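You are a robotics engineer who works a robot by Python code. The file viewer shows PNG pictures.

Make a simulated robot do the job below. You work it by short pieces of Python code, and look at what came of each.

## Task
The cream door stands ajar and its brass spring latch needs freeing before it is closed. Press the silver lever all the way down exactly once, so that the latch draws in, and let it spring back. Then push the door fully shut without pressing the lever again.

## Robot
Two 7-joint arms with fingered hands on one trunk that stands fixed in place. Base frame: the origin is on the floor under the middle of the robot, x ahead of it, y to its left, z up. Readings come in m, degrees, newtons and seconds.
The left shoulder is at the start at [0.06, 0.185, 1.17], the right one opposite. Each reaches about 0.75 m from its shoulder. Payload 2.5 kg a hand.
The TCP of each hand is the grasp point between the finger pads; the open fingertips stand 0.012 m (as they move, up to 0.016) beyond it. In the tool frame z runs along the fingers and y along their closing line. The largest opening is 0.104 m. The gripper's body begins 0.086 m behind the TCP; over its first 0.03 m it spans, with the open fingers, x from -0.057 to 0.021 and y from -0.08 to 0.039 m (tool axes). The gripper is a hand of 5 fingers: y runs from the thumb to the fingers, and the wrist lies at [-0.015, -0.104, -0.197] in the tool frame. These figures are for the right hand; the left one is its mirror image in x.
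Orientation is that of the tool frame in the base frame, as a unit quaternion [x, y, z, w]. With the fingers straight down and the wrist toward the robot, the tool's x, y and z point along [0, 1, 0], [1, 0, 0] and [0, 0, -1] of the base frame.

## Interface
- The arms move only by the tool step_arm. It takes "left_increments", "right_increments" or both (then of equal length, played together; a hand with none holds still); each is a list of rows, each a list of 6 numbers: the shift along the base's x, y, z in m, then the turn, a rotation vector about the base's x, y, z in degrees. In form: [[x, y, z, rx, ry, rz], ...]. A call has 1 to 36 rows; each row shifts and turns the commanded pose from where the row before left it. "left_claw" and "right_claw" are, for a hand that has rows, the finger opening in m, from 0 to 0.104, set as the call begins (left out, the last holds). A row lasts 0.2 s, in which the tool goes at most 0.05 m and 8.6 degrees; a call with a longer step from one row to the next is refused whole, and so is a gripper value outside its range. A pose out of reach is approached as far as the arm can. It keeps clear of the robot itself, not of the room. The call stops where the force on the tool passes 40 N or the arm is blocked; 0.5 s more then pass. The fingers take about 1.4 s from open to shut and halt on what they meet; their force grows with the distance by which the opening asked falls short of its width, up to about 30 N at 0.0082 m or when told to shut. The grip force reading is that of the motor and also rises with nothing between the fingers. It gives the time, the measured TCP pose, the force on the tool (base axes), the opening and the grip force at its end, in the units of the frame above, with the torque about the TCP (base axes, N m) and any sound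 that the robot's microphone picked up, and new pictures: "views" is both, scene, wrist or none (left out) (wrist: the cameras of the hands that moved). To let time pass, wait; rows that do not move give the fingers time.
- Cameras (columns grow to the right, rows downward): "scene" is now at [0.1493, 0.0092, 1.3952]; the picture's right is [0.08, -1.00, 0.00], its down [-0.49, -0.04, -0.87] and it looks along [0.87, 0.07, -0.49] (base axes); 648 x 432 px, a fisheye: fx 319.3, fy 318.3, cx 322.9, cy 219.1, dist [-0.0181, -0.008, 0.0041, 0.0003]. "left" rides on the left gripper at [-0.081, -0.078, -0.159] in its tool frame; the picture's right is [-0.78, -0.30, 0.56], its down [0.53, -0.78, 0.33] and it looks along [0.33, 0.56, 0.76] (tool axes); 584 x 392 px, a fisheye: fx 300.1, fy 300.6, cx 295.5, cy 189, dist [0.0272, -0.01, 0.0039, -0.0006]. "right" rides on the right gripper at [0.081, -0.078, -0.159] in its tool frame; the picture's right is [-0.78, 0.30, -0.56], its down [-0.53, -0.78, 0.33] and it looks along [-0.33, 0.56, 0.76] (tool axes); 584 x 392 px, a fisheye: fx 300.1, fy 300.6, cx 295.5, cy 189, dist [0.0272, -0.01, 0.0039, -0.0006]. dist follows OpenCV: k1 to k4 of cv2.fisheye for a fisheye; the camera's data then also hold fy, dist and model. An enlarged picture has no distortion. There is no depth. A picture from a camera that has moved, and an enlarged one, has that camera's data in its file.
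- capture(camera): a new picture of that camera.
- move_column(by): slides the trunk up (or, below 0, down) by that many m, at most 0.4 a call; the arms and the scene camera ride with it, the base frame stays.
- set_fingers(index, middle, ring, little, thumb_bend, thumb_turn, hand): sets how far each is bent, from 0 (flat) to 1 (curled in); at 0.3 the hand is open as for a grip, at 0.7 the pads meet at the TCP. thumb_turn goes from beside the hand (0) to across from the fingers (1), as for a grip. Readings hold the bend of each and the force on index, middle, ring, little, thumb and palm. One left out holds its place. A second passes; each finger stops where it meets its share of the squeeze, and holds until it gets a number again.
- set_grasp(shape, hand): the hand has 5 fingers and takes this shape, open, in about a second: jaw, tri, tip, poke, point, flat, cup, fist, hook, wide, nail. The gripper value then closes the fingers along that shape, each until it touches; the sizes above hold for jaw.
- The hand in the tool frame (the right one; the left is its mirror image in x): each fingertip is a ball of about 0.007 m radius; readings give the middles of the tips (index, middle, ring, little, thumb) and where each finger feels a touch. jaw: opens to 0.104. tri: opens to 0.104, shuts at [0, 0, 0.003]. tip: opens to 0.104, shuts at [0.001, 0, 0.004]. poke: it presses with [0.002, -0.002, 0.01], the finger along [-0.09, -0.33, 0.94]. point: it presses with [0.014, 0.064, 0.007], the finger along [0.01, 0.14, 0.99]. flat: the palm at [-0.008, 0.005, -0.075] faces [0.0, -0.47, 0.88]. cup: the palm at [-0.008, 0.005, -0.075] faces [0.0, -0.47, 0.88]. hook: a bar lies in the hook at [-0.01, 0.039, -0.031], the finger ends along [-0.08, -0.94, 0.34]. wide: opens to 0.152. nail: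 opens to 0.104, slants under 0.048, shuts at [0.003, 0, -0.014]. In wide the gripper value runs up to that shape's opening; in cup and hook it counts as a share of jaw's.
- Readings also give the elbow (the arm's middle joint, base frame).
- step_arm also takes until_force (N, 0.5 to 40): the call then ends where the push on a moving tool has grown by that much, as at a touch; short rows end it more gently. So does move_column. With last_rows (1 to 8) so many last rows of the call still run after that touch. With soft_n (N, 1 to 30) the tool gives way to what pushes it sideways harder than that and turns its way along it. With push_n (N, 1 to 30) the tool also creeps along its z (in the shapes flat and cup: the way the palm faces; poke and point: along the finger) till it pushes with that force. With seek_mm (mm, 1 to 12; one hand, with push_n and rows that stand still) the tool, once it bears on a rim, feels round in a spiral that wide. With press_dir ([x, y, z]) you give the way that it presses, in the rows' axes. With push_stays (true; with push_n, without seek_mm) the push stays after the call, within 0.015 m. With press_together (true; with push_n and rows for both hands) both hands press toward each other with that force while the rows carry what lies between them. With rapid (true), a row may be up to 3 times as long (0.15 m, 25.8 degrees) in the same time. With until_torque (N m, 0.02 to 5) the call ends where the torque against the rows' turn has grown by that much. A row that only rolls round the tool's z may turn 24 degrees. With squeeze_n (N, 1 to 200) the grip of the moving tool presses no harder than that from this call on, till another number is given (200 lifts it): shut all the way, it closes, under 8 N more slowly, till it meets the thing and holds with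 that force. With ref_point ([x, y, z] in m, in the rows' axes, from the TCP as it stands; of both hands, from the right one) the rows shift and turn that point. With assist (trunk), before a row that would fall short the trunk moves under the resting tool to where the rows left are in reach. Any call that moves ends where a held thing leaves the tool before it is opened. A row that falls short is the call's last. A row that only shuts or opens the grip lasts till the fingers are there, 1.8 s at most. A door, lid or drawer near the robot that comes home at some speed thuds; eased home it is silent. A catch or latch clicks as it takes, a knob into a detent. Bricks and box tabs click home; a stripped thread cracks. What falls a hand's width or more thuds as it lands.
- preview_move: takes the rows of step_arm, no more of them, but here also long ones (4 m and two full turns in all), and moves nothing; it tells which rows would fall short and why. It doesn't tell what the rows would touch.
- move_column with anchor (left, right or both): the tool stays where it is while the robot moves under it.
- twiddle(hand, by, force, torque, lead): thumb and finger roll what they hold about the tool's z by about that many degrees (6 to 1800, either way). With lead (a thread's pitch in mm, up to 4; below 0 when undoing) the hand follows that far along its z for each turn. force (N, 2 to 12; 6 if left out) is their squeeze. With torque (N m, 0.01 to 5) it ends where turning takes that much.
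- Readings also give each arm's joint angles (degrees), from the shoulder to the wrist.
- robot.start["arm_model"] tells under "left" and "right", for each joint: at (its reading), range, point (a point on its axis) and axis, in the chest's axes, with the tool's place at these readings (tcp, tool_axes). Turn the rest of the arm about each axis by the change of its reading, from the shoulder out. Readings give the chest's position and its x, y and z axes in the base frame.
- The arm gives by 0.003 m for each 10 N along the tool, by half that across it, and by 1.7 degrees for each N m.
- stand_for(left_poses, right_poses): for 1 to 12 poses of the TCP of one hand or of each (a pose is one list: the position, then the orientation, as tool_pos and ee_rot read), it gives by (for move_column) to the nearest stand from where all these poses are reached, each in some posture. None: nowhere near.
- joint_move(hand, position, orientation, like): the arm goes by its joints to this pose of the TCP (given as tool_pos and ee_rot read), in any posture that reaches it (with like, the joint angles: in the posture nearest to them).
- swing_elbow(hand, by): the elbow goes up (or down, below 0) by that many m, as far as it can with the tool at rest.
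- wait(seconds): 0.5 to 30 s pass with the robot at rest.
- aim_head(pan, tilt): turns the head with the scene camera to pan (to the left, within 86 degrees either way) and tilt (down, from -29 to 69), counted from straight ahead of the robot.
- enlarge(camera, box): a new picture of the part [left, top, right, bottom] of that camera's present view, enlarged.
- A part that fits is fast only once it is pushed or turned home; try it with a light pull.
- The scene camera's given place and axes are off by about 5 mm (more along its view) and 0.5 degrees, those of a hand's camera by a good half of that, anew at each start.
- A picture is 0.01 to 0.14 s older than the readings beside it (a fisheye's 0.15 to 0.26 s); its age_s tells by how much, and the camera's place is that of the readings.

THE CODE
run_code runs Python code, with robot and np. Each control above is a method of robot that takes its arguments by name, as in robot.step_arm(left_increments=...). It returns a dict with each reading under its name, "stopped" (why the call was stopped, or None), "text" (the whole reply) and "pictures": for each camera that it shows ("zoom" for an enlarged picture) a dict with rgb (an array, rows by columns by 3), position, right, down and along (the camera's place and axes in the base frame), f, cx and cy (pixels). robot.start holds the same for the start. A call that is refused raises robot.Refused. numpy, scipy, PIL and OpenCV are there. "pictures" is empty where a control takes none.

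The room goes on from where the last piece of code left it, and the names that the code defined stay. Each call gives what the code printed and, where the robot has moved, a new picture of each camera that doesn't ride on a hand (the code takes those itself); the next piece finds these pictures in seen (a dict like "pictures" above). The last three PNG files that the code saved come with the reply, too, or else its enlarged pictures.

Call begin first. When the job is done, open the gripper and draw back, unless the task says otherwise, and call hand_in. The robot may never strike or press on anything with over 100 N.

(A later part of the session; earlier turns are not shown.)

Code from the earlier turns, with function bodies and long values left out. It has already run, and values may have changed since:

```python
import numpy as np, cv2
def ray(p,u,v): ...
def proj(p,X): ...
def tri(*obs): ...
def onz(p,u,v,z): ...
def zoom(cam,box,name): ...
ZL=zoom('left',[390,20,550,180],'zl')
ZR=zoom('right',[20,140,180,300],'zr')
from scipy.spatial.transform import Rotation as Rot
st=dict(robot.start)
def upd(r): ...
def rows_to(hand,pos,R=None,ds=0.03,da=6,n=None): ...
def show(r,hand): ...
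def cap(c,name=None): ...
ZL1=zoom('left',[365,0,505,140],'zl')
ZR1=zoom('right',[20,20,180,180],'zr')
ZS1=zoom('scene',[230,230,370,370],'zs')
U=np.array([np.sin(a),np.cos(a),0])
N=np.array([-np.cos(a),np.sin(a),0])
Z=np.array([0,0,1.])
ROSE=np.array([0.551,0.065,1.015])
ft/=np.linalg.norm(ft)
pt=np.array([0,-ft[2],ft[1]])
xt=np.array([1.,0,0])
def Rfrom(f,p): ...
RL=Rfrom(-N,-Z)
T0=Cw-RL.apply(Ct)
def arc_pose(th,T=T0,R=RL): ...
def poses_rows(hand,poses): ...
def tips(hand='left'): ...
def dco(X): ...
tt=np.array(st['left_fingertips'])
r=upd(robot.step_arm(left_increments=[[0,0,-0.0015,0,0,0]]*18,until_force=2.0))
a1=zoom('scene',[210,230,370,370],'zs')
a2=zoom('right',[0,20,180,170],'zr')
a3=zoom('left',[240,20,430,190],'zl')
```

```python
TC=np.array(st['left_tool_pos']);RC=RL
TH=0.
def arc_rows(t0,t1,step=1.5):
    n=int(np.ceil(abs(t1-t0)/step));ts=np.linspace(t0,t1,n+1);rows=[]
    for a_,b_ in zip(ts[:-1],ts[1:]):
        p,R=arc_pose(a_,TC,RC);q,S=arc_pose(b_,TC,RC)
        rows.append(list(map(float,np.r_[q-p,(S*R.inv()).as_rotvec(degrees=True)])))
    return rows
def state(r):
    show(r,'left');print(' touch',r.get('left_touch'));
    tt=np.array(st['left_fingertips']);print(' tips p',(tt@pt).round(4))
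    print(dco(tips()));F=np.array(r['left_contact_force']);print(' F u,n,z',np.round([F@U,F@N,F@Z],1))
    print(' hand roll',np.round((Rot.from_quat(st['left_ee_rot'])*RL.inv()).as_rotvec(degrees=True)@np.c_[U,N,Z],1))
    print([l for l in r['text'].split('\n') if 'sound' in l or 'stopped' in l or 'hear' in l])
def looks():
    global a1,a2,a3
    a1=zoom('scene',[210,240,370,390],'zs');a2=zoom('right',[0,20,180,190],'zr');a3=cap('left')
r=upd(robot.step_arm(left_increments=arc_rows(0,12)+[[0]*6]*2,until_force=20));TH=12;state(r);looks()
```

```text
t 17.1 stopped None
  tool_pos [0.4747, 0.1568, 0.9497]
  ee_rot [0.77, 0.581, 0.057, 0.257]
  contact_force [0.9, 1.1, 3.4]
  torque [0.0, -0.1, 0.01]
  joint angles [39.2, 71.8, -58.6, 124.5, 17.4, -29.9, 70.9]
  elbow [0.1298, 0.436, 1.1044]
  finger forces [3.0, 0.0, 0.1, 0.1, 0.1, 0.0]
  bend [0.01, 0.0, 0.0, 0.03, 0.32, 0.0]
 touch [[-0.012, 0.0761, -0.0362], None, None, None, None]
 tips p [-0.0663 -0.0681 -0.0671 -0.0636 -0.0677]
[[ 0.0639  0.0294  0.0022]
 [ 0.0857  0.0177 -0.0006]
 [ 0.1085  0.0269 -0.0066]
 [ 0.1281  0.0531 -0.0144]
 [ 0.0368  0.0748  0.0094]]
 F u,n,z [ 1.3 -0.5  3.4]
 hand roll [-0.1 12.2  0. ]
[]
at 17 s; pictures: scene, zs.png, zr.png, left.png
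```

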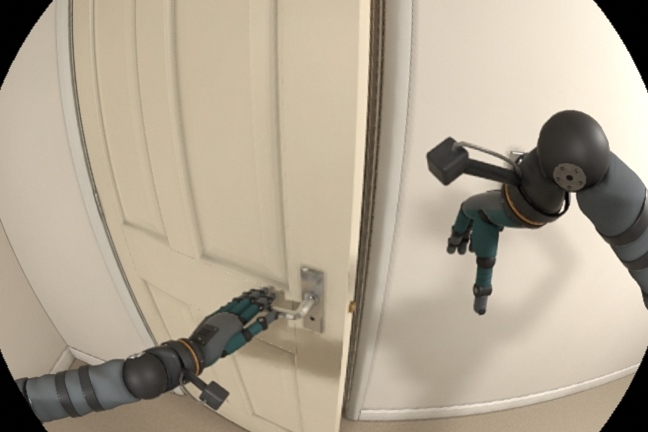

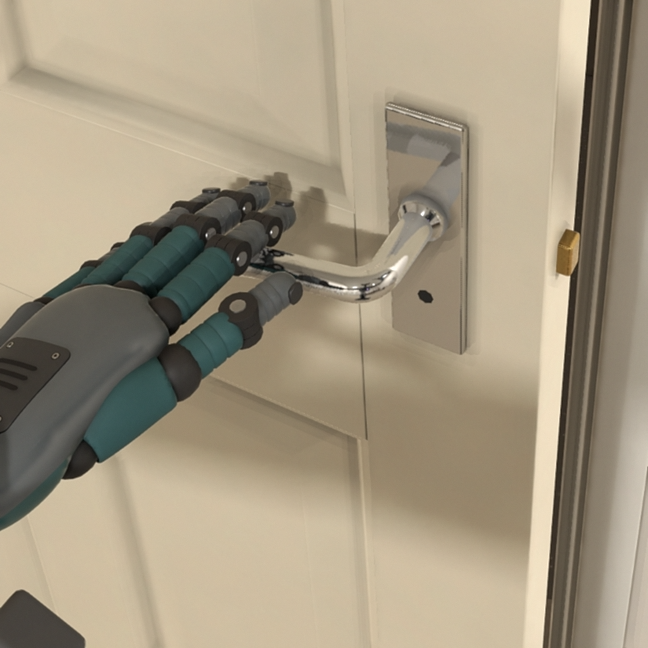

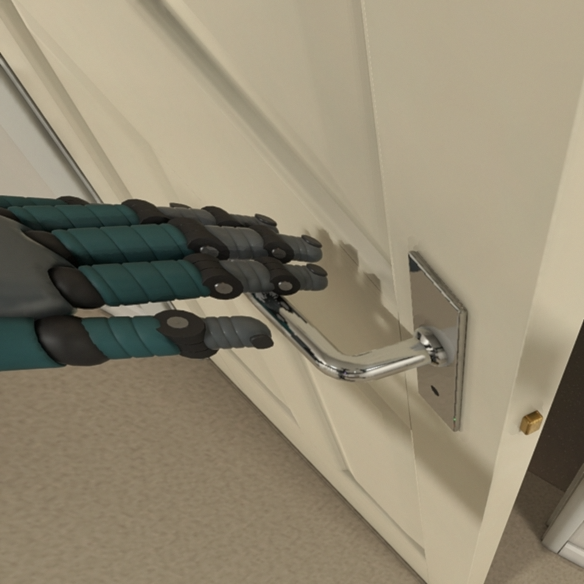

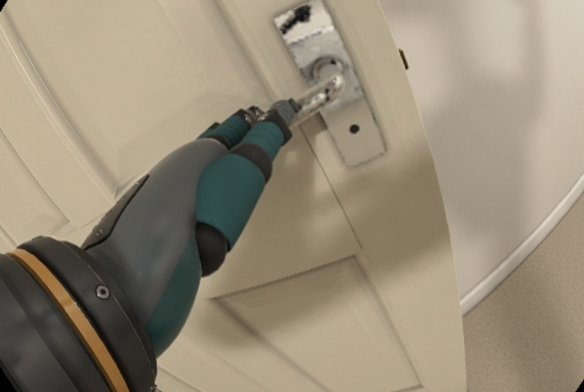

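```python
r=upd(robot.step_arm(left_increments=arc_rows(12,26)+[[0]*6]*2,until_force=10));TH=26;state(r);looks()
```

```text
t 19.6 stopped None
  tool_pos [0.4693, 0.1404, 0.9378]
  ee_rot [0.737, 0.594, -0.039, 0.32]
  contact_force [0.4, -0.2, 4.6]
  torque [-0.04, -0.17, 0.02]
  joint angles [32.2, 70.0, -54.8, 120.3, 17.2, -20.3, 79.9]
  elbow [0.1283, 0.4335, 1.0904]
  finger forces [4.1, 0.1, 0.0, 0.0, 0.0, 0.0]
  bend [0.0, 0.0, 0.0, 0.03, 0.32, 0.0]
 touch [[-0.0123, 0.0755, -0.0371], None, None, None, None]
 tips p [-0.0678 -0.0681 -0.0671 -0.0636 -0.0677]
[[ 0.0641  0.028  -0.0109]
 [ 0.0834  0.0176 -0.02  ]
 [ 0.104   0.0268 -0.0312]
 [ 0.1211  0.0531 -0.0435]
 [ 0.0381  0.0746  0.0013]]
 F u,n,z [-0.1 -0.4  4.6]
 hand roll [-0.2 26.   0.1]
[]
at 20 s; pictures: scene, zs.png, zr.png, left.png
```

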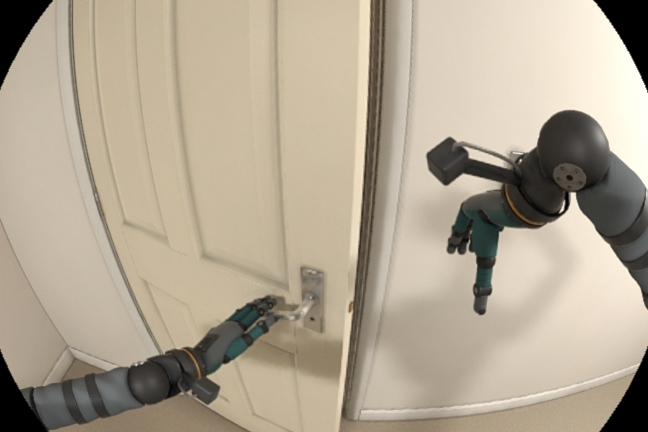

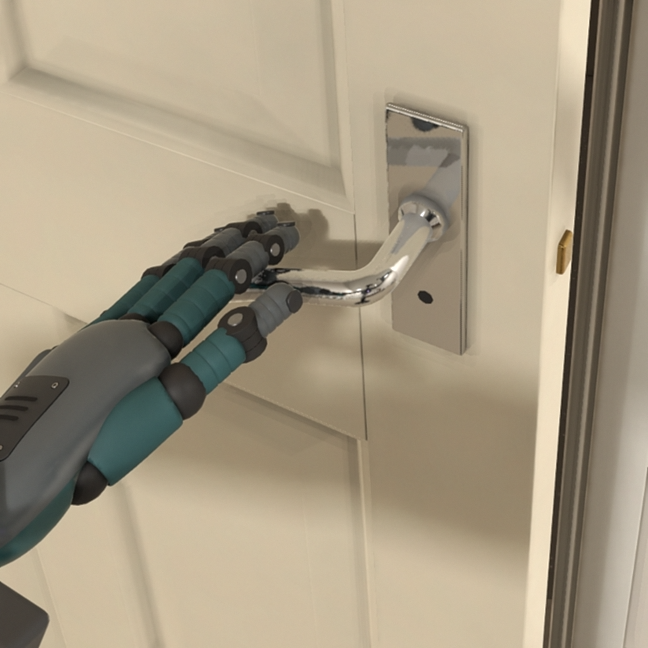

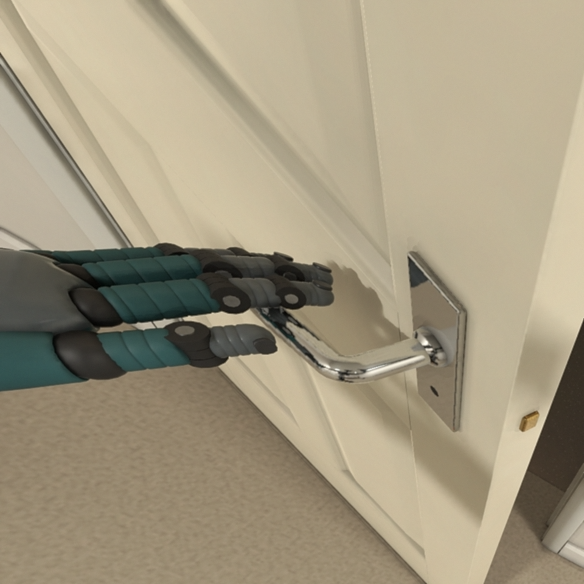

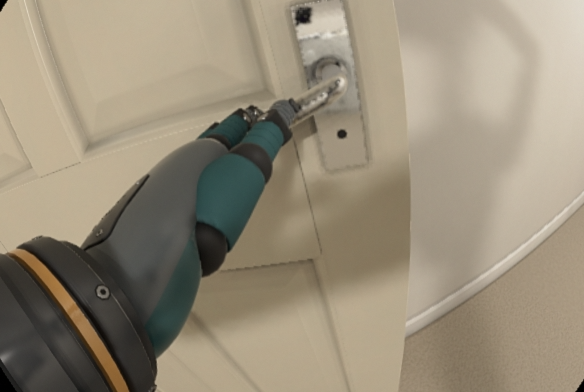

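```python
r=upd(robot.step_arm(left_increments=arc_rows(26,44,1.0),until_force=6));state(r);looks()
```

```text
t 23.9 stopped None
  tool_pos [0.4617, 0.1181, 0.928]
  ee_rot [0.679, 0.595, -0.165, 0.396]
  contact_force [0.9, 1.1, 4.5]
  torque [0.03, -0.23, 0.07]
  joint angles [22.7, 65.7, -49.1, 114.7, 19.0, -8.4, 88.1]
  elbow [0.1192, 0.4246, 1.0642]
  finger forces [3.8, 0.0, 0.5, 0.0, 0.0, 0.1]
  bend [0.0, 0.0, 0.0, 0.02, 0.32, 0.0]
 touch [[-0.0124, 0.075, -0.039], None, [0.032, 0.0795, -0.0335], None, None]
 tips p [-0.0673 -0.0681 -0.0671 -0.0636 -0.0677]
[[ 0.0594  0.0292 -0.0301]
 [ 0.0754  0.0174 -0.0444]
 [ 0.0915  0.0265 -0.0616]
 [ 0.1041  0.0527 -0.0787]
 [ 0.0393  0.0747 -0.0103]]
 F u,n,z [ 1.3 -0.5  4.5]
 hand roll [-0.2 44.1 -0.1]
[]
at 24 s; pictures: scene, zs.png, zr.png, left.png
```

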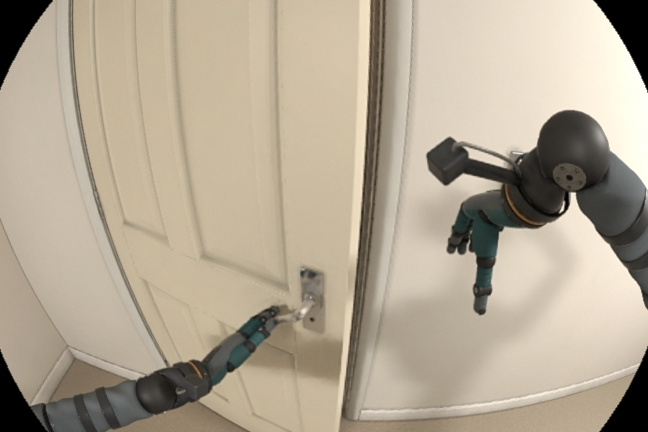

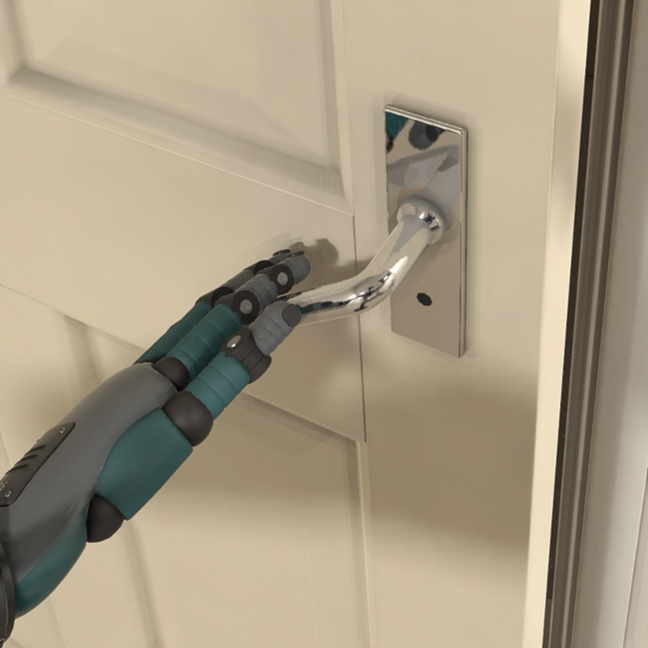

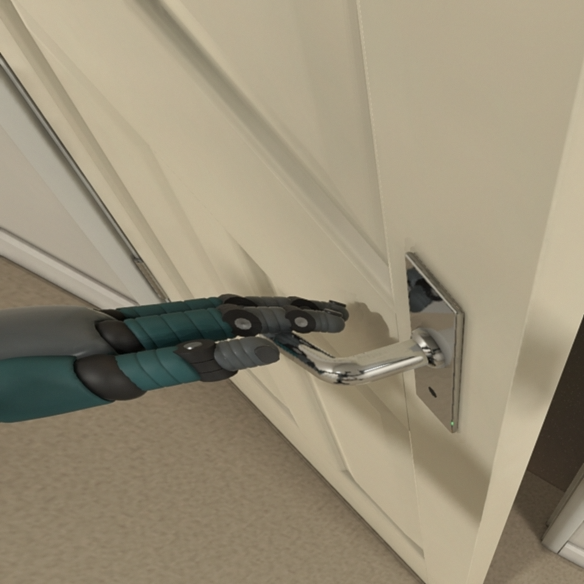

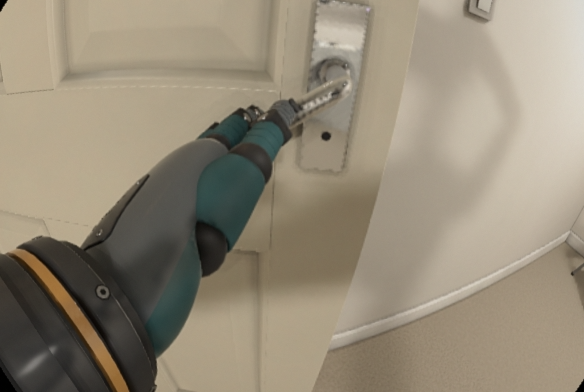

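```python
TH=44
r=upd(robot.step_arm(left_increments=arc_rows(44,54,0.7),until_force=6));state(r);looks()
```

```text
t 26.4 stopped stopped in row 10 (left hand): the force on the tool changed by as much as was asked; the commanded pose now lies on the row's line, as far along as the tool got
  tool_pos [0.4626, 0.1137, 0.932]
  ee_rot [0.657, 0.596, -0.187, 0.422]
  contact_force [2.1, 2.4, 4.7]
  torque [0.03, -0.21, 0.15]
  joint angles [18.7, 63.5, -44.8, 113.9, 19.1, -6.8, 89.5]
  elbow [0.1132, 0.4213, 1.0543]
  finger forces [3.6, 0.1, 2.2, 0.0, 0.0, 0.1]
  bend [0.03, 0.0, 0.0, 0.02, 0.32, 0.0]
 touch [[-0.0111, 0.0731, -0.036], None, [0.0322, 0.0772, -0.0327], None, None]
 tips p [-0.0622 -0.0681 -0.066  -0.0637 -0.0677]
[[ 0.0579  0.029  -0.032 ]
 [ 0.0762  0.0169 -0.0432]
 [ 0.09    0.0264 -0.0623]
 [ 0.1018  0.0523 -0.0804]
 [ 0.0417  0.0742 -0.0074]]
 F u,n,z [ 3.  -1.2  4.7]
 hand roll [-1.7 48.5  0.5]
["stopped in row 10 (left hand): the force on the tool changed by as much as was asked; the commanded pose now lies on the row's line, as far along as the tool got"]
at 26 s; pictures: scene, zs.png, zr.png, left.png
```

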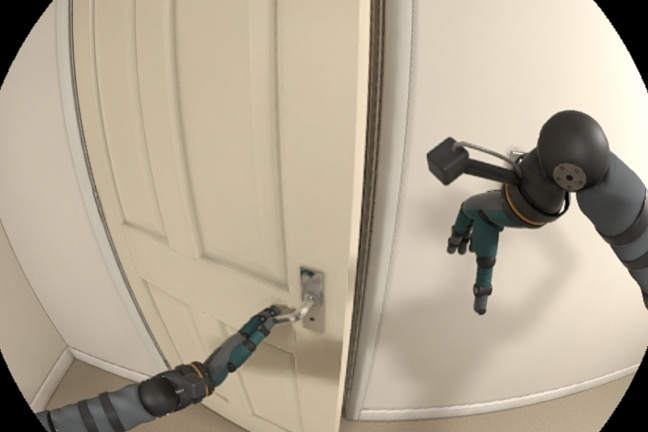

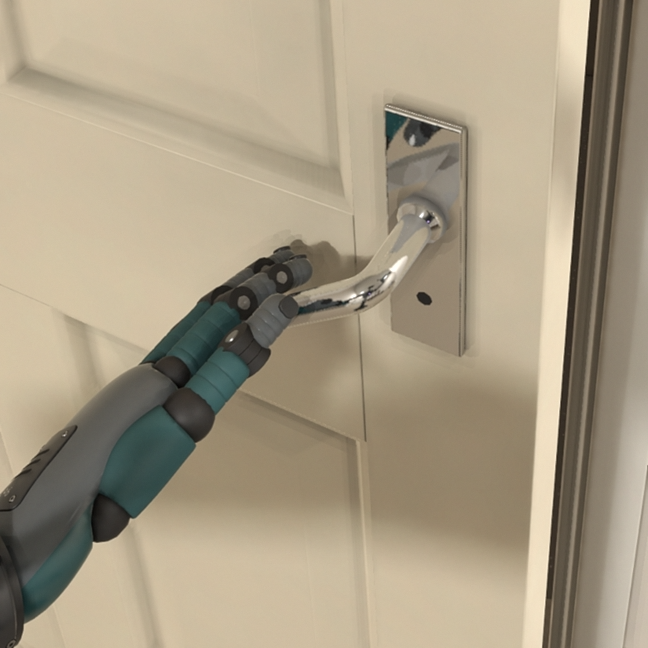

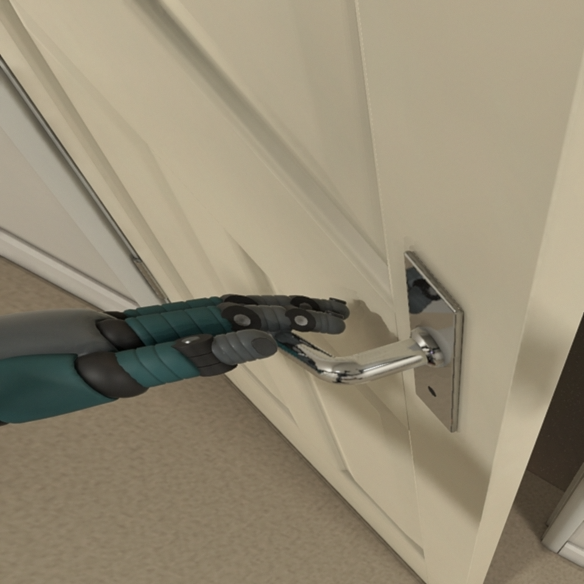

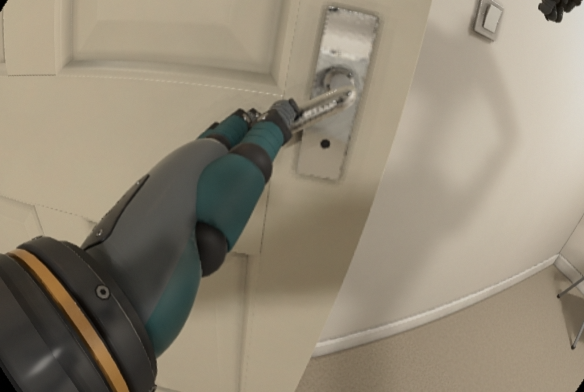

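```python
b0=zoom('right',[40,70,140,170],'b0')
Pn=Rot.from_quat(st['left_ee_rot']).apply(pt)
r=upd(robot.step_arm(left_increments=[list(map(float,np.r_[Pn*0.0007,0,0,0]))]*5+[[0]*6]*3));state(r)
b1=zoom('right',[40,70,140,170],'b1')
zoom('scene',[260,270,370,380],'zs');
```

```text
t 28.5 stopped None
  tool_pos [0.4633, 0.1146, 0.9313]
  ee_rot [0.657, 0.596, -0.185, 0.422]
  contact_force [2.2, 4.9, 6.2]
  torque [0.19, -0.44, 0.24]
  joint angles [17.6, 63.0, -43.9, 113.8, 18.4, -6.9, 89.2]
  elbow [0.1132, 0.4183, 1.0534]
  finger forces [0.2, 0.0, 8.6, 0.1, 0.1, 0.0]
  bend [0.01, 0.0, 0.0, 0.02, 0.32, 0.0]
 touch [[-0.012, 0.0739, -0.0355], None, [0.0321, 0.0783, -0.0337], None, None]
 tips p [-0.0642 -0.0681 -0.0702 -0.0637 -0.0677]
[[ 0.0605  0.0279 -0.0311]
 [ 0.0773  0.0167 -0.0436]
 [ 0.0934  0.0264 -0.0589]
 [ 0.103   0.0521 -0.0808]
 [ 0.0426  0.074  -0.008 ]]
 F u,n,z [ 5.3 -0.5  6.2]
 hand roll [-1.8 48.3  0.5]
[]
at 28 s; pictures: scene, b0.png, b1.png, zs.png
```

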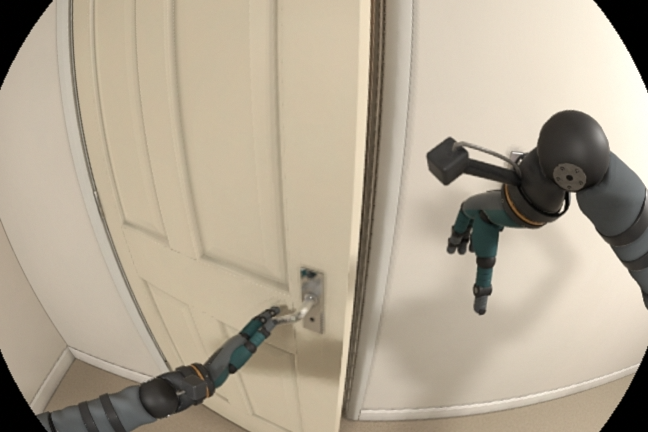

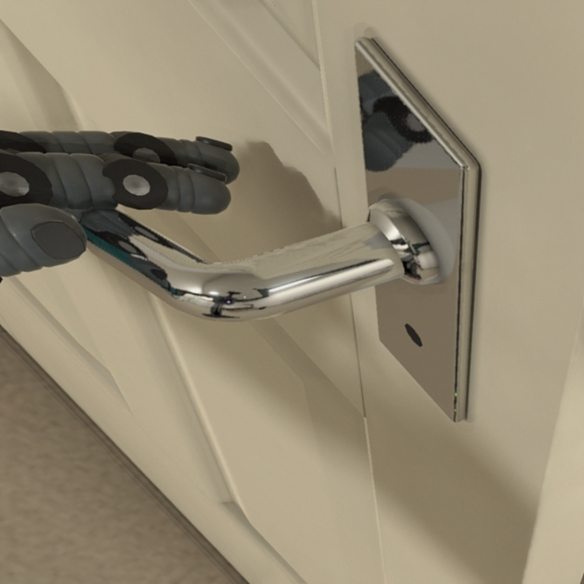

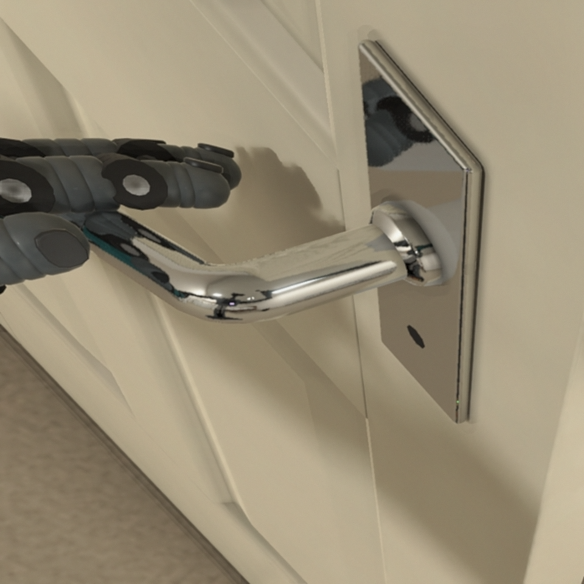

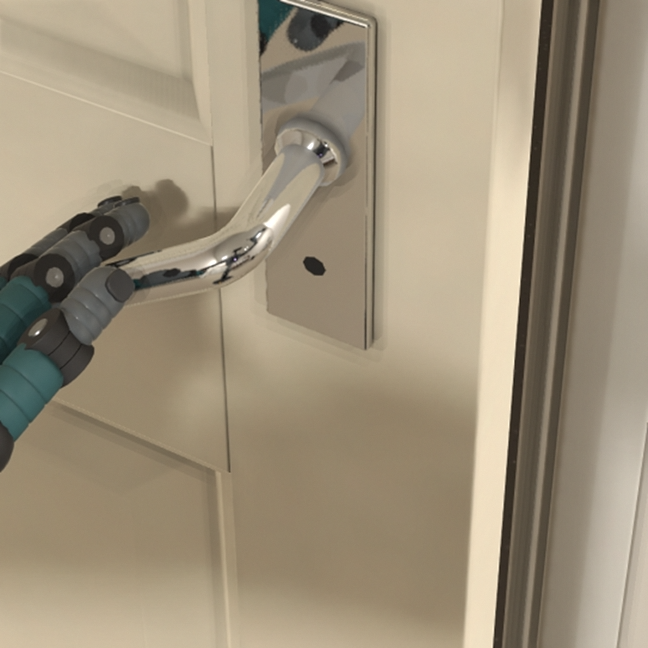

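```python
poses=[arc_pose(t,TC,RC) for t in np.linspace(43,0,16)]
poses+=[(TC+Z*h,RC) for h in (0.005,0.012,0.02,0.03)]
r=upd(robot.step_arm(left_increments=poses_rows('left',poses)+[[0]*6]*2));state(r);print(r['text'][-400:]);looks()
```

```text
t 33.0 stopped None
  tool_pos [0.4763, 0.1645, 0.9889]
  ee_rot [0.791, 0.565, 0.134, 0.194]
  contact_force [0.0, 0.3, -0.6]
  torque [0.02, 0.05, 0.03]
  joint angles [47.3, 71.6, -57.3, 130.5, 25.7, -44.0, 57.8]
  elbow [0.1432, 0.4382, 1.1162]
  finger forces [0.1, 0.0, 0.1, 0.0, 0.0, 0.0]
  bend [0.0, 0.0, 0.0, 0.0, 0.32, 0.0]
 touch None
 tips p [-0.0684 -0.0681 -0.0677 -0.068  -0.0685]
[[0.0579 0.0284 0.0413]
 [0.0798 0.0176 0.0407]
 [0.1033 0.0269 0.0402]
 [0.1258 0.0521 0.0408]
 [0.0292 0.074  0.0423]]
 F u,n,z [ 0.3  0.1 -0.6]
 hand roll [ 0.8  0.4 -0. ]
['heard: thud']
.0005, -0.0597, 0.002]]
right_joint angles: [103.8, 44.6, -65.5, 108.6, -103.4, 102.3, -121.1]
right_elbow: [0.2566, -0.3603, 1.2321]
left joints allow a turn about the tool's z of: [20.0, -70.0]
trunk travel left (down, up): [-0.731, 0.119]
chest position: [0.0032, 0.0009, 1.1751]
chest axes: [[1.0, 0.0, -0.0034], [0.0, 1.0, -0.0004], [0.0034, 0.0004, 1.0]]
head pan, tilt: [4.6, 29.4]
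heard: thud
at 33 s; pictures: scene, zs.png, zr.png, left.png
```

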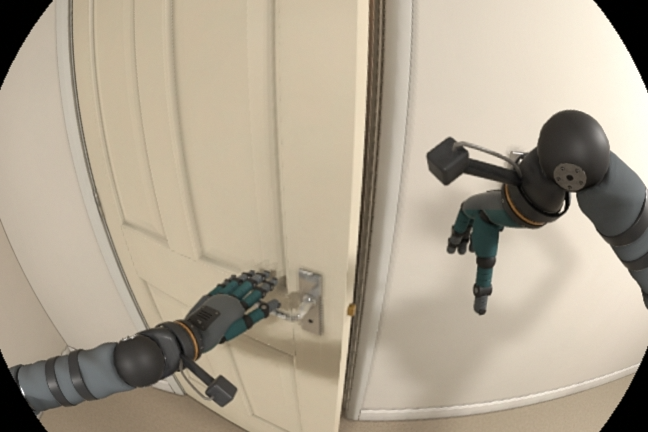

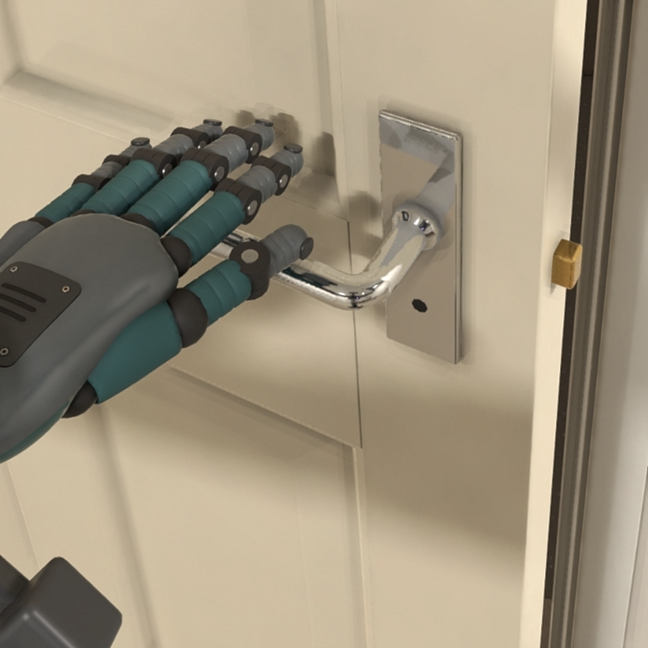

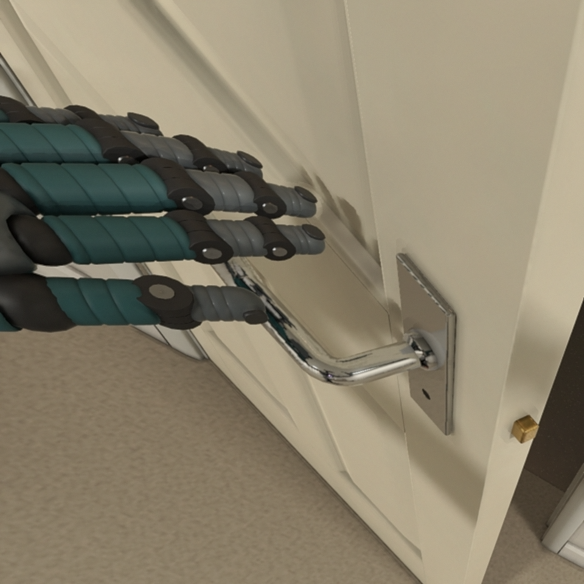

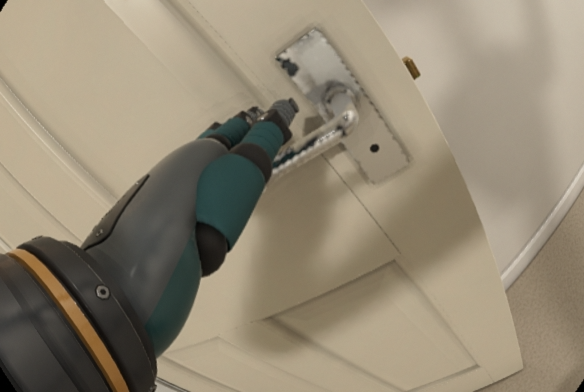

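```python
HG=np.array([0.80,0.747,0.])
MT=np.array([0.0096,0.1066,-0.0203])   # middle fingertip, tool frame
def hand_R(yaw,tilt):
    d=np.array([np.cos(np.radians(yaw)),np.sin(np.radians(yaw)),0]);t=np.radians(tilt)
    return Rfrom(np.cos(t)*d+np.sin(t)*Z,np.sin(t)*d-np.cos(t)*Z)
RAD=0.715;ZP=1.19
def push_pose(ang,yaw,tilt=28,z=ZP):
    a=np.radians(ang);u=np.array([np.sin(a),np.cos(a),0]);n=np.array([-np.cos(a),np.sin(a),0])
    tip=HG-RAD*u+0.007*n+z*Z;R=hand_R(yaw,tilt)
    return tip-R.apply(MT),R
print(dco(HG-RAD*U+Z))
cur=np.array(st['left_tool_pos'])
poses=[(cur+0.02*N+0.06*Z,RL),push_pose(22,-24)]+[push_pose(a_,-11-13*a_/22) for a_ in (19,15,10,5,2,1,0,-1,-2,-3)]
r=robot.preview_move(left_increments=poses_rows('left',poses));print(r['text'])
for p,R in poses: print((p+R.apply(MT)).round(3))
zf=zoom('right',[120,0,300,240],'frame')
```

```text
[ 0.0109 -0.0134 -0.015 ]
every row is in reach
left fingertips at the last pose, as now bent (base frame): [[0.818, 0.011, 1.185], [0.831, 0.031, 1.189], [0.827, 0.055, 1.185], [0.808, 0.08, 1.173], [0.773, -0.011, 1.164]]
[0.54  0.153 1.117]
[0.526 0.087 1.19 ]
[0.561 0.073 1.19 ]
[0.608 0.058 1.19 ]
[0.669 0.044 1.19 ]
[0.731 0.035 1.19 ]
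[0.768 0.033 1.19 ]
[0.781 0.032 1.19 ]
[0.793 0.032 1.19 ]
[0.805 0.032 1.19 ]
[0.818 0.032 1.19 ]
[0.83  0.033 1.19 ]
at 33 s; pictures: scene, frame.png
```

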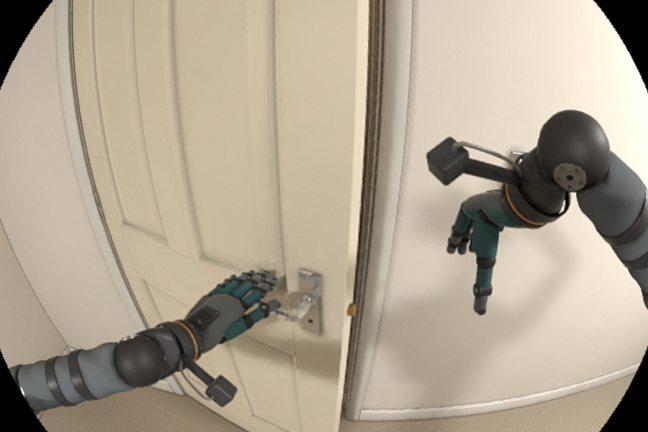

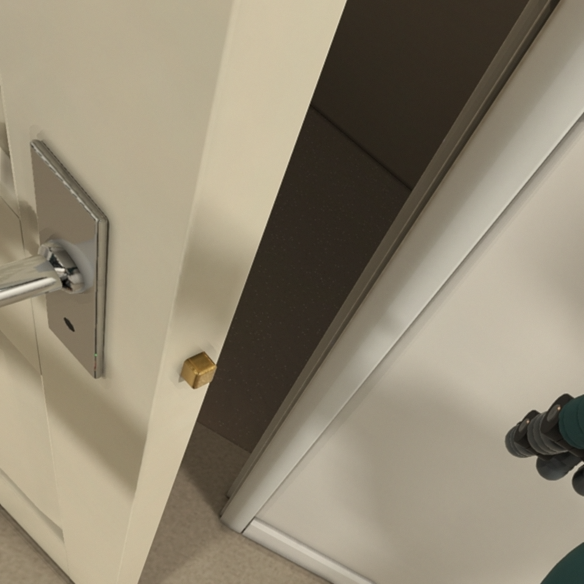

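```python
r=upd(robot.step_arm(left_increments=rows_to('left',cur+0.025*N+0.06*Z,RL,ds=0.012)));show(r,'left')
p,R=push_pose(22.5,-25)
rows=rows_to('left',p,R,ds=0.012,da=3)
print(robot.preview_move(left_increments=rows)['text'])
r=upd(robot.step_arm(left_increments=rows));state(r);print(p)
a2=cap('right');a3=cap('left')
```

```text
t 34.6 stopped None
  tool_pos [0.4513, 0.1715, 1.0493]
  ee_rot [0.788, 0.564, 0.14, 0.2]
  contact_force [0.7, -0.8, -0.1]
  torque [0.03, -0.02, -0.04]
  joint angles [54.3, 78.7, -52.2, 137.9, 39.2, -48.3, 54.9]
  elbow [0.1245, 0.448, 1.1461]
  finger forces [0.0, 0.1, 0.0, 0.0, 0.0, 0.0]
  bend [0.0, 0.0, 0.0, 0.0, 0.32, 0.0]
every row is in reach
left fingertips at the last pose, as now bent (base frame): [[0.504, 0.072, 1.184], [0.522, 0.088, 1.189], [0.525, 0.113, 1.185], [0.513, 0.142, 1.174], [0.455, 0.063, 1.163]]
t 37.1 stopped None
  tool_pos [0.4787, 0.0981, 1.0892]
  ee_rot [0.747, 0.473, 0.252, 0.394]
  contact_force [0.0, 0.1, 0.8]
  torque [-0.01, 0.04, 0.0]
  joint angles [38.4, 64.5, -49.2, 137.0, -12.3, -38.4, 78.6]
  elbow [0.1493, 0.4203, 1.0816]
  finger forces [0.0, 0.0, 0.1, 0.0, 0.2, 0.1]
  bend [0.0, 0.0, 0.0, 0.0, 0.32, 0.0]
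 touch None
 tips p [-0.0684 -0.0681 -0.0677 -0.068  -0.0685]
[[-0.0084  0.0472  0.1689]
 [ 0.0123  0.0352  0.1738]
 [ 0.0365  0.0406  0.1692]
 [ 0.0614  0.0606  0.1579]
 [-0.0325  0.0905  0.1477]]
 F u,n,z [0.1 0.  0.8]
 hand roll [-27.6   1.3  -6.1]
[]
[0.47725246 0.09840598 1.0901938 ]
at 37 s; pictures: scene, right.png, left.png
```

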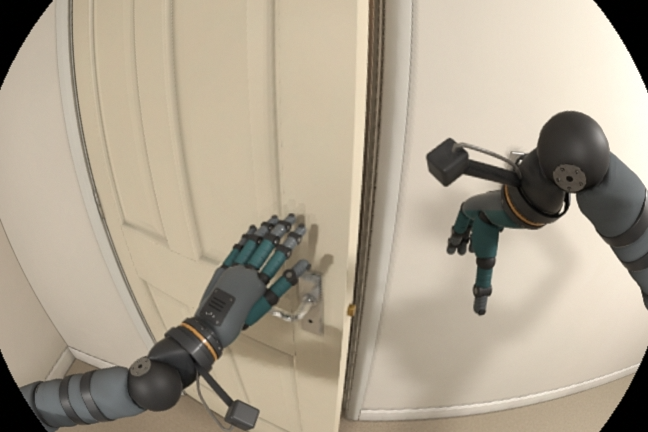

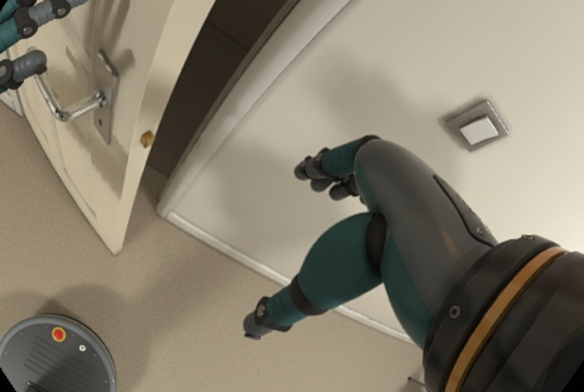

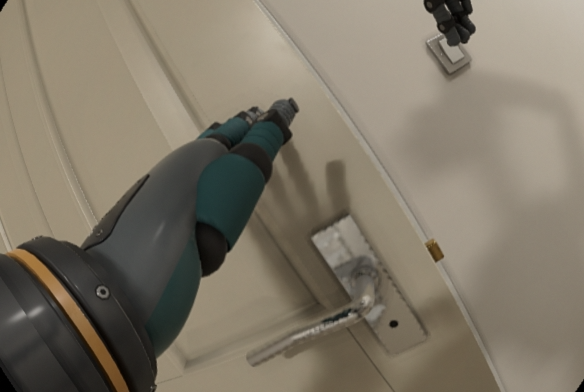

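```python
def yawf(a_): return -11-14*max(a_,0)/22.5
def push_rows(a0,a1,step):
    n=int(np.ceil(abs(a1-a0)/step));ts=np.linspace(a0,a1,n+1);rows=[]
    for s,e in zip(ts[:-1],ts[1:]):
        p,R=push_pose(s,yawf(s));q,S=push_pose(e,yawf(e))
        rows.append(list(map(float,np.r_[q-p,(S*R.inv()).as_rotvec(degrees=True)])))
    return rows
r=upd(robot.step_arm(left_increments=push_rows(22.5,10,0.36),until_force=15));state(r);print(tips().round(4))
a2=cap('right');a3=cap('left')
```

```text
t 45.0 stopped None
  tool_pos [0.6267, 0.0448, 1.0899]
  ee_rot [0.714, 0.522, 0.276, 0.376]
  contact_force [0.9, 0.1, 0.9]
  torque [0.0, 0.0, -0.03]
  joint angles [56.1, 33.8, -57.0, 100.9, -10.4, -39.4, 67.9]
  elbow [0.2569, 0.3171, 1.0539]
  finger forces [0.0, 0.0, 0.0, 0.0, 0.0, 0.0]
  bend [0.0, 0.0, 0.0, 0.0, 0.32, 0.0]
 touch None
 tips p [-0.0684 -0.067  -0.0677 -0.068  -0.0685]
[[-0.0061 -0.1122  0.1696]
 [ 0.0173 -0.1226  0.1737]
 [ 0.0393 -0.1128  0.1697]
 [ 0.0613 -0.0897  0.1584]
 [-0.0357 -0.0724  0.1485]]
 F u,n,z [ 0.4 -0.8  0.9]
 hand roll [-27.5  -0.4   1.3]
[]
[[0.6551 0.0227 1.1846]
 [0.6726 0.0414 1.1887]
 [0.6704 0.0655 1.1847]
 [0.6557 0.0938 1.1734]
 [0.6078 0.0077 1.1635]]
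at 45 s; pictures: scene, right.png, left.png
```

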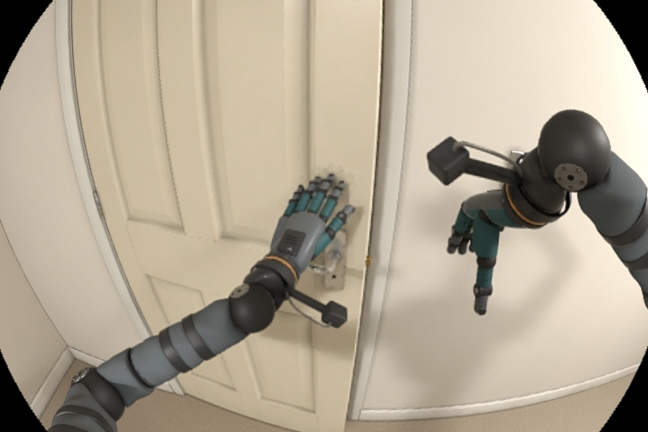

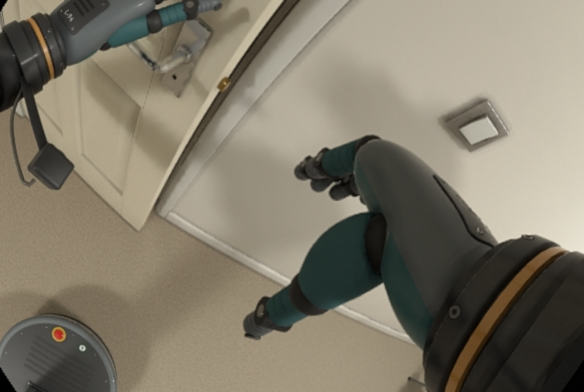

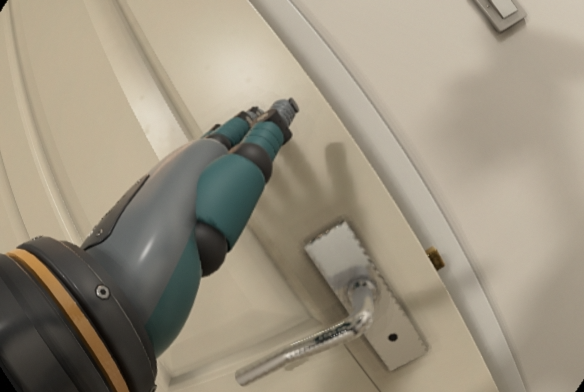

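```python
r=upd(robot.step_arm(left_increments=push_rows(10,1,0.26),until_force=6));state(r);print(tips().round(4))
a1=zoom('scene',[300,150,440,290],'zs');a2=zoom('right',[190,0,330,120],'zr');a3=cap('left')
```

```text
t 52.6 stopped stopped in row 35 (left hand): the force on the tool changed by as much as was asked; the commanded pose now lies on the row's line, as far along as the tool got
  tool_pos [0.7347, 0.0308, 1.0894]
  ee_rot [0.687, 0.555, 0.297, 0.364]
  contact_force [0.5, -0.3, -0.4]
  torque [0.0, -0.09, 0.01]
  joint angles [65.0, 13.8, -54.8, 63.4, -18.5, -27.3, 69.5]
  elbow [0.304, 0.2361, 1.0747]
  finger forces [0.0, 0.8, 0.0, 0.1, 0.0, 0.0]
  bend [0.0, 0.0, 0.0, 0.0, 0.32, 0.0]
 touch [None, [0.0121, 0.1109, -0.0152], None, None, None]
 tips p [-0.0684 -0.068  -0.0677 -0.068  -0.0685]
[[ 0.0189 -0.2192  0.1693]
 [ 0.0433 -0.2263  0.1742]
 [ 0.0642 -0.2153  0.1695]
 [ 0.0838 -0.1903  0.1581]
 [-0.0144 -0.1826  0.1479]]
 F u,n,z [-0.1 -0.6 -0.4]
 hand roll [-27.9  -1.9   6.8]
["stopped in row 35 (left hand): the force on the tool changed by as much as was asked; the commanded pose now lies on the row's line, as far along as the tool got"]
[[ 0.7644  0.0115  1.1843]
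 [ 0.7791  0.0323  1.1892]
 [ 0.7755  0.0556  1.1845]
 [ 0.7582  0.0823  1.1731]
 [ 0.719  -0.0081  1.1629]]
at 53 s; pictures: scene, zs.png, zr.png, left.png
```

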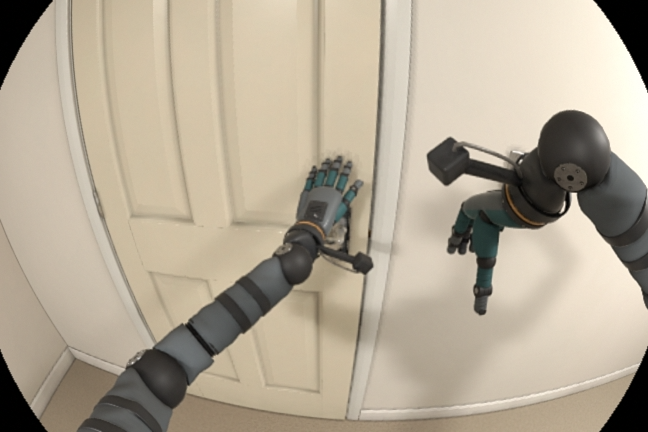

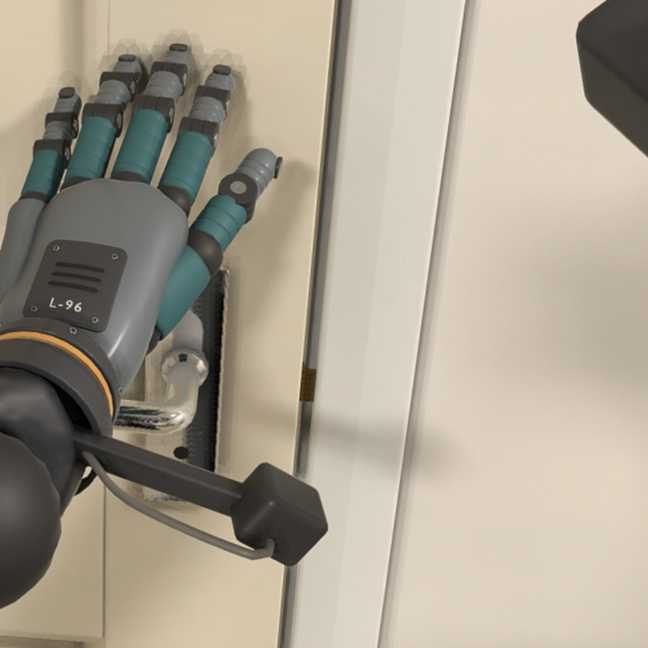

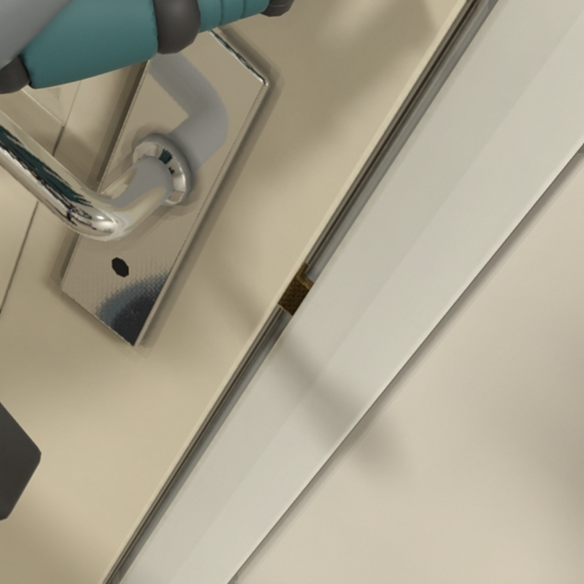

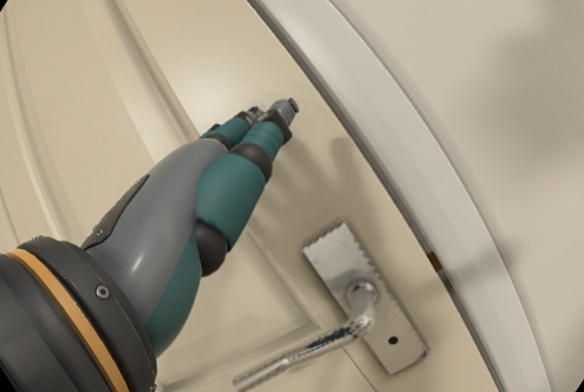

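```python
r=upd(robot.step_arm(left_increments=[[0.001,0,0,0,0,0]]*14+[[0]*6]*2,until_force=20));state(r);print(tips().round(4));print(r['text'][-200:])
a1=zoom('scene',[300,150,440,290],'zs');a2=zoom('right',[190,0,330,120],'zr');a3=cap('left')
```

```text
t 55.6 stopped stopped in row 13 (left hand): the force on the tool changed by as much as was asked; the commanded pose now lies on the row's line, as far along as the tool got
  tool_pos [0.738, 0.0309, 1.0903]
  ee_rot [0.679, 0.546, 0.314, 0.378]
  contact_force [-2.9, 0.0, -0.3]
  torque [-0.09, -0.29, 0.07]
  joint angles [62.6, 11.4, -50.4, 60.5, -28.0, -23.5, 72.9]
  elbow [0.3084, 0.2245, 1.0611]
  finger forces [0.0, 3.3, 0.0, 0.0, 0.0, 0.0]
  bend [0.0, 0.0, 0.0, 0.0, 0.32, 0.0]
 touch [None, [0.0156, 0.1101, -0.0161], None, None, None]
 tips p [-0.0684 -0.0682 -0.0677 -0.068  -0.0685]
[[ 0.0186 -0.2178  0.1715]
 [ 0.0458 -0.2238  0.1773]
 [ 0.0639 -0.2138  0.1723]
 [ 0.0837 -0.1893  0.1601]
 [-0.0144 -0.1822  0.1479]]
 F u,n,z [-0.9  2.7 -0.3]
 hand roll [-30.6  -2.7   6.7]
["stopped in row 13 (left hand): the force on the tool changed by as much as was asked; the commanded pose now lies on the row's line, as far along as the tool got"]
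[[ 0.7629  0.0117  1.1865]
 [ 0.7775  0.0354  1.1923]
 [ 0.7739  0.0558  1.1873]
 [ 0.7572  0.0825  1.1751]
 [ 0.7186 -0.0079  1.1629]]
005, 1.0]]
head pan, tilt: [4.6, 29.4]
stopped in row 13 (left hand): the force on the tool changed by as much as was asked; the commanded pose now lies on the row's line, as far along as the tool got
at 56 s; pictures: scene, zs.png, zr.png, left.png
```

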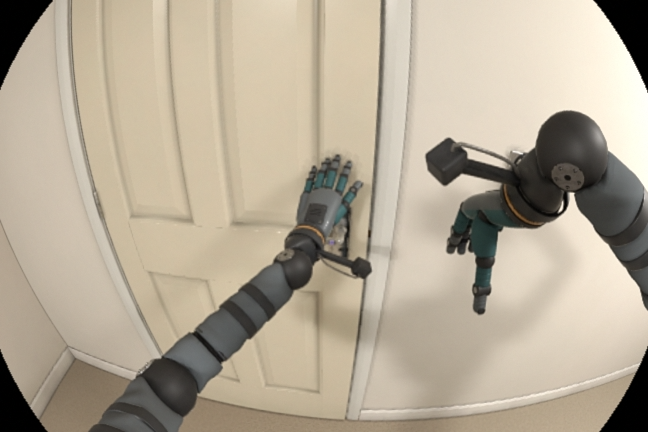

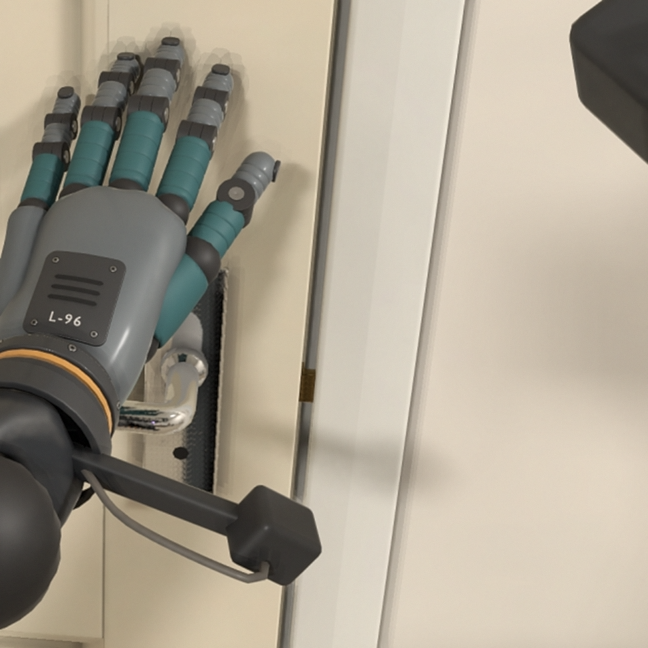

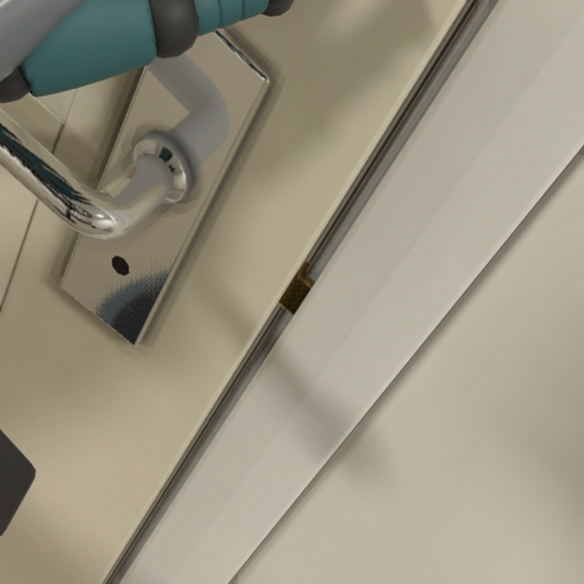

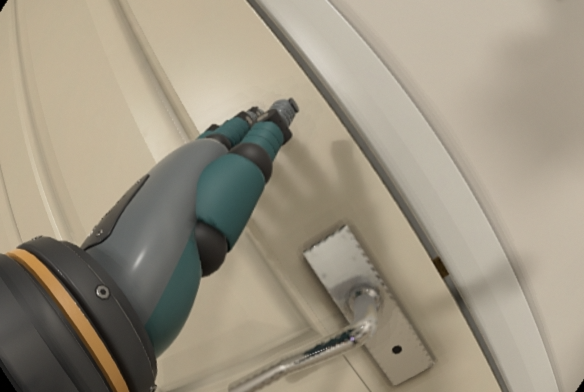

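```python
p,R=push_pose(4,-11)
r=upd(robot.step_arm(left_increments=rows_to('left',p,R,ds=0.006,da=1)));state(r)
c1=zoom('scene',[300,360,400,432],'c1');c2=zoom('right',[130,170,210,250],'c2');c3=zoom('left',[390,200,480,290],'c3')
```

```text
t 57.8 stopped None
  tool_pos [0.6994, 0.0328, 1.0899]
  ee_rot [0.685, 0.563, 0.292, 0.358]
  contact_force [0.2, 0.2, -0.4]
  torque [-0.01, -0.03, 0.01]
  joint angles [61.0, 18.7, -54.4, 77.7, -14.9, -36.4, 65.9]
  elbow [0.2955, 0.2574, 1.0591]
  finger forces [0.0, 0.0, 0.1, 0.1, 0.1, 0.0]
  bend [0.0, 0.0, 0.0, 0.0, 0.32, 0.0]
 touch None
 tips p [-0.0684 -0.0676 -0.0677 -0.068  -0.0685]
[[ 0.0106 -0.1868  0.1693]
 [ 0.0338 -0.1945  0.1738]
 [ 0.0559 -0.1823  0.1692]
 [ 0.0751 -0.1568  0.158 ]
 [-0.0233 -0.1503  0.1488]]
 F u,n,z [ 0.3 -0.1 -0.4]
 hand roll [-26.9  -1.6   7.6]
[]
at 58 s; pictures: scene, c1.png, c2.png, c3.png
```

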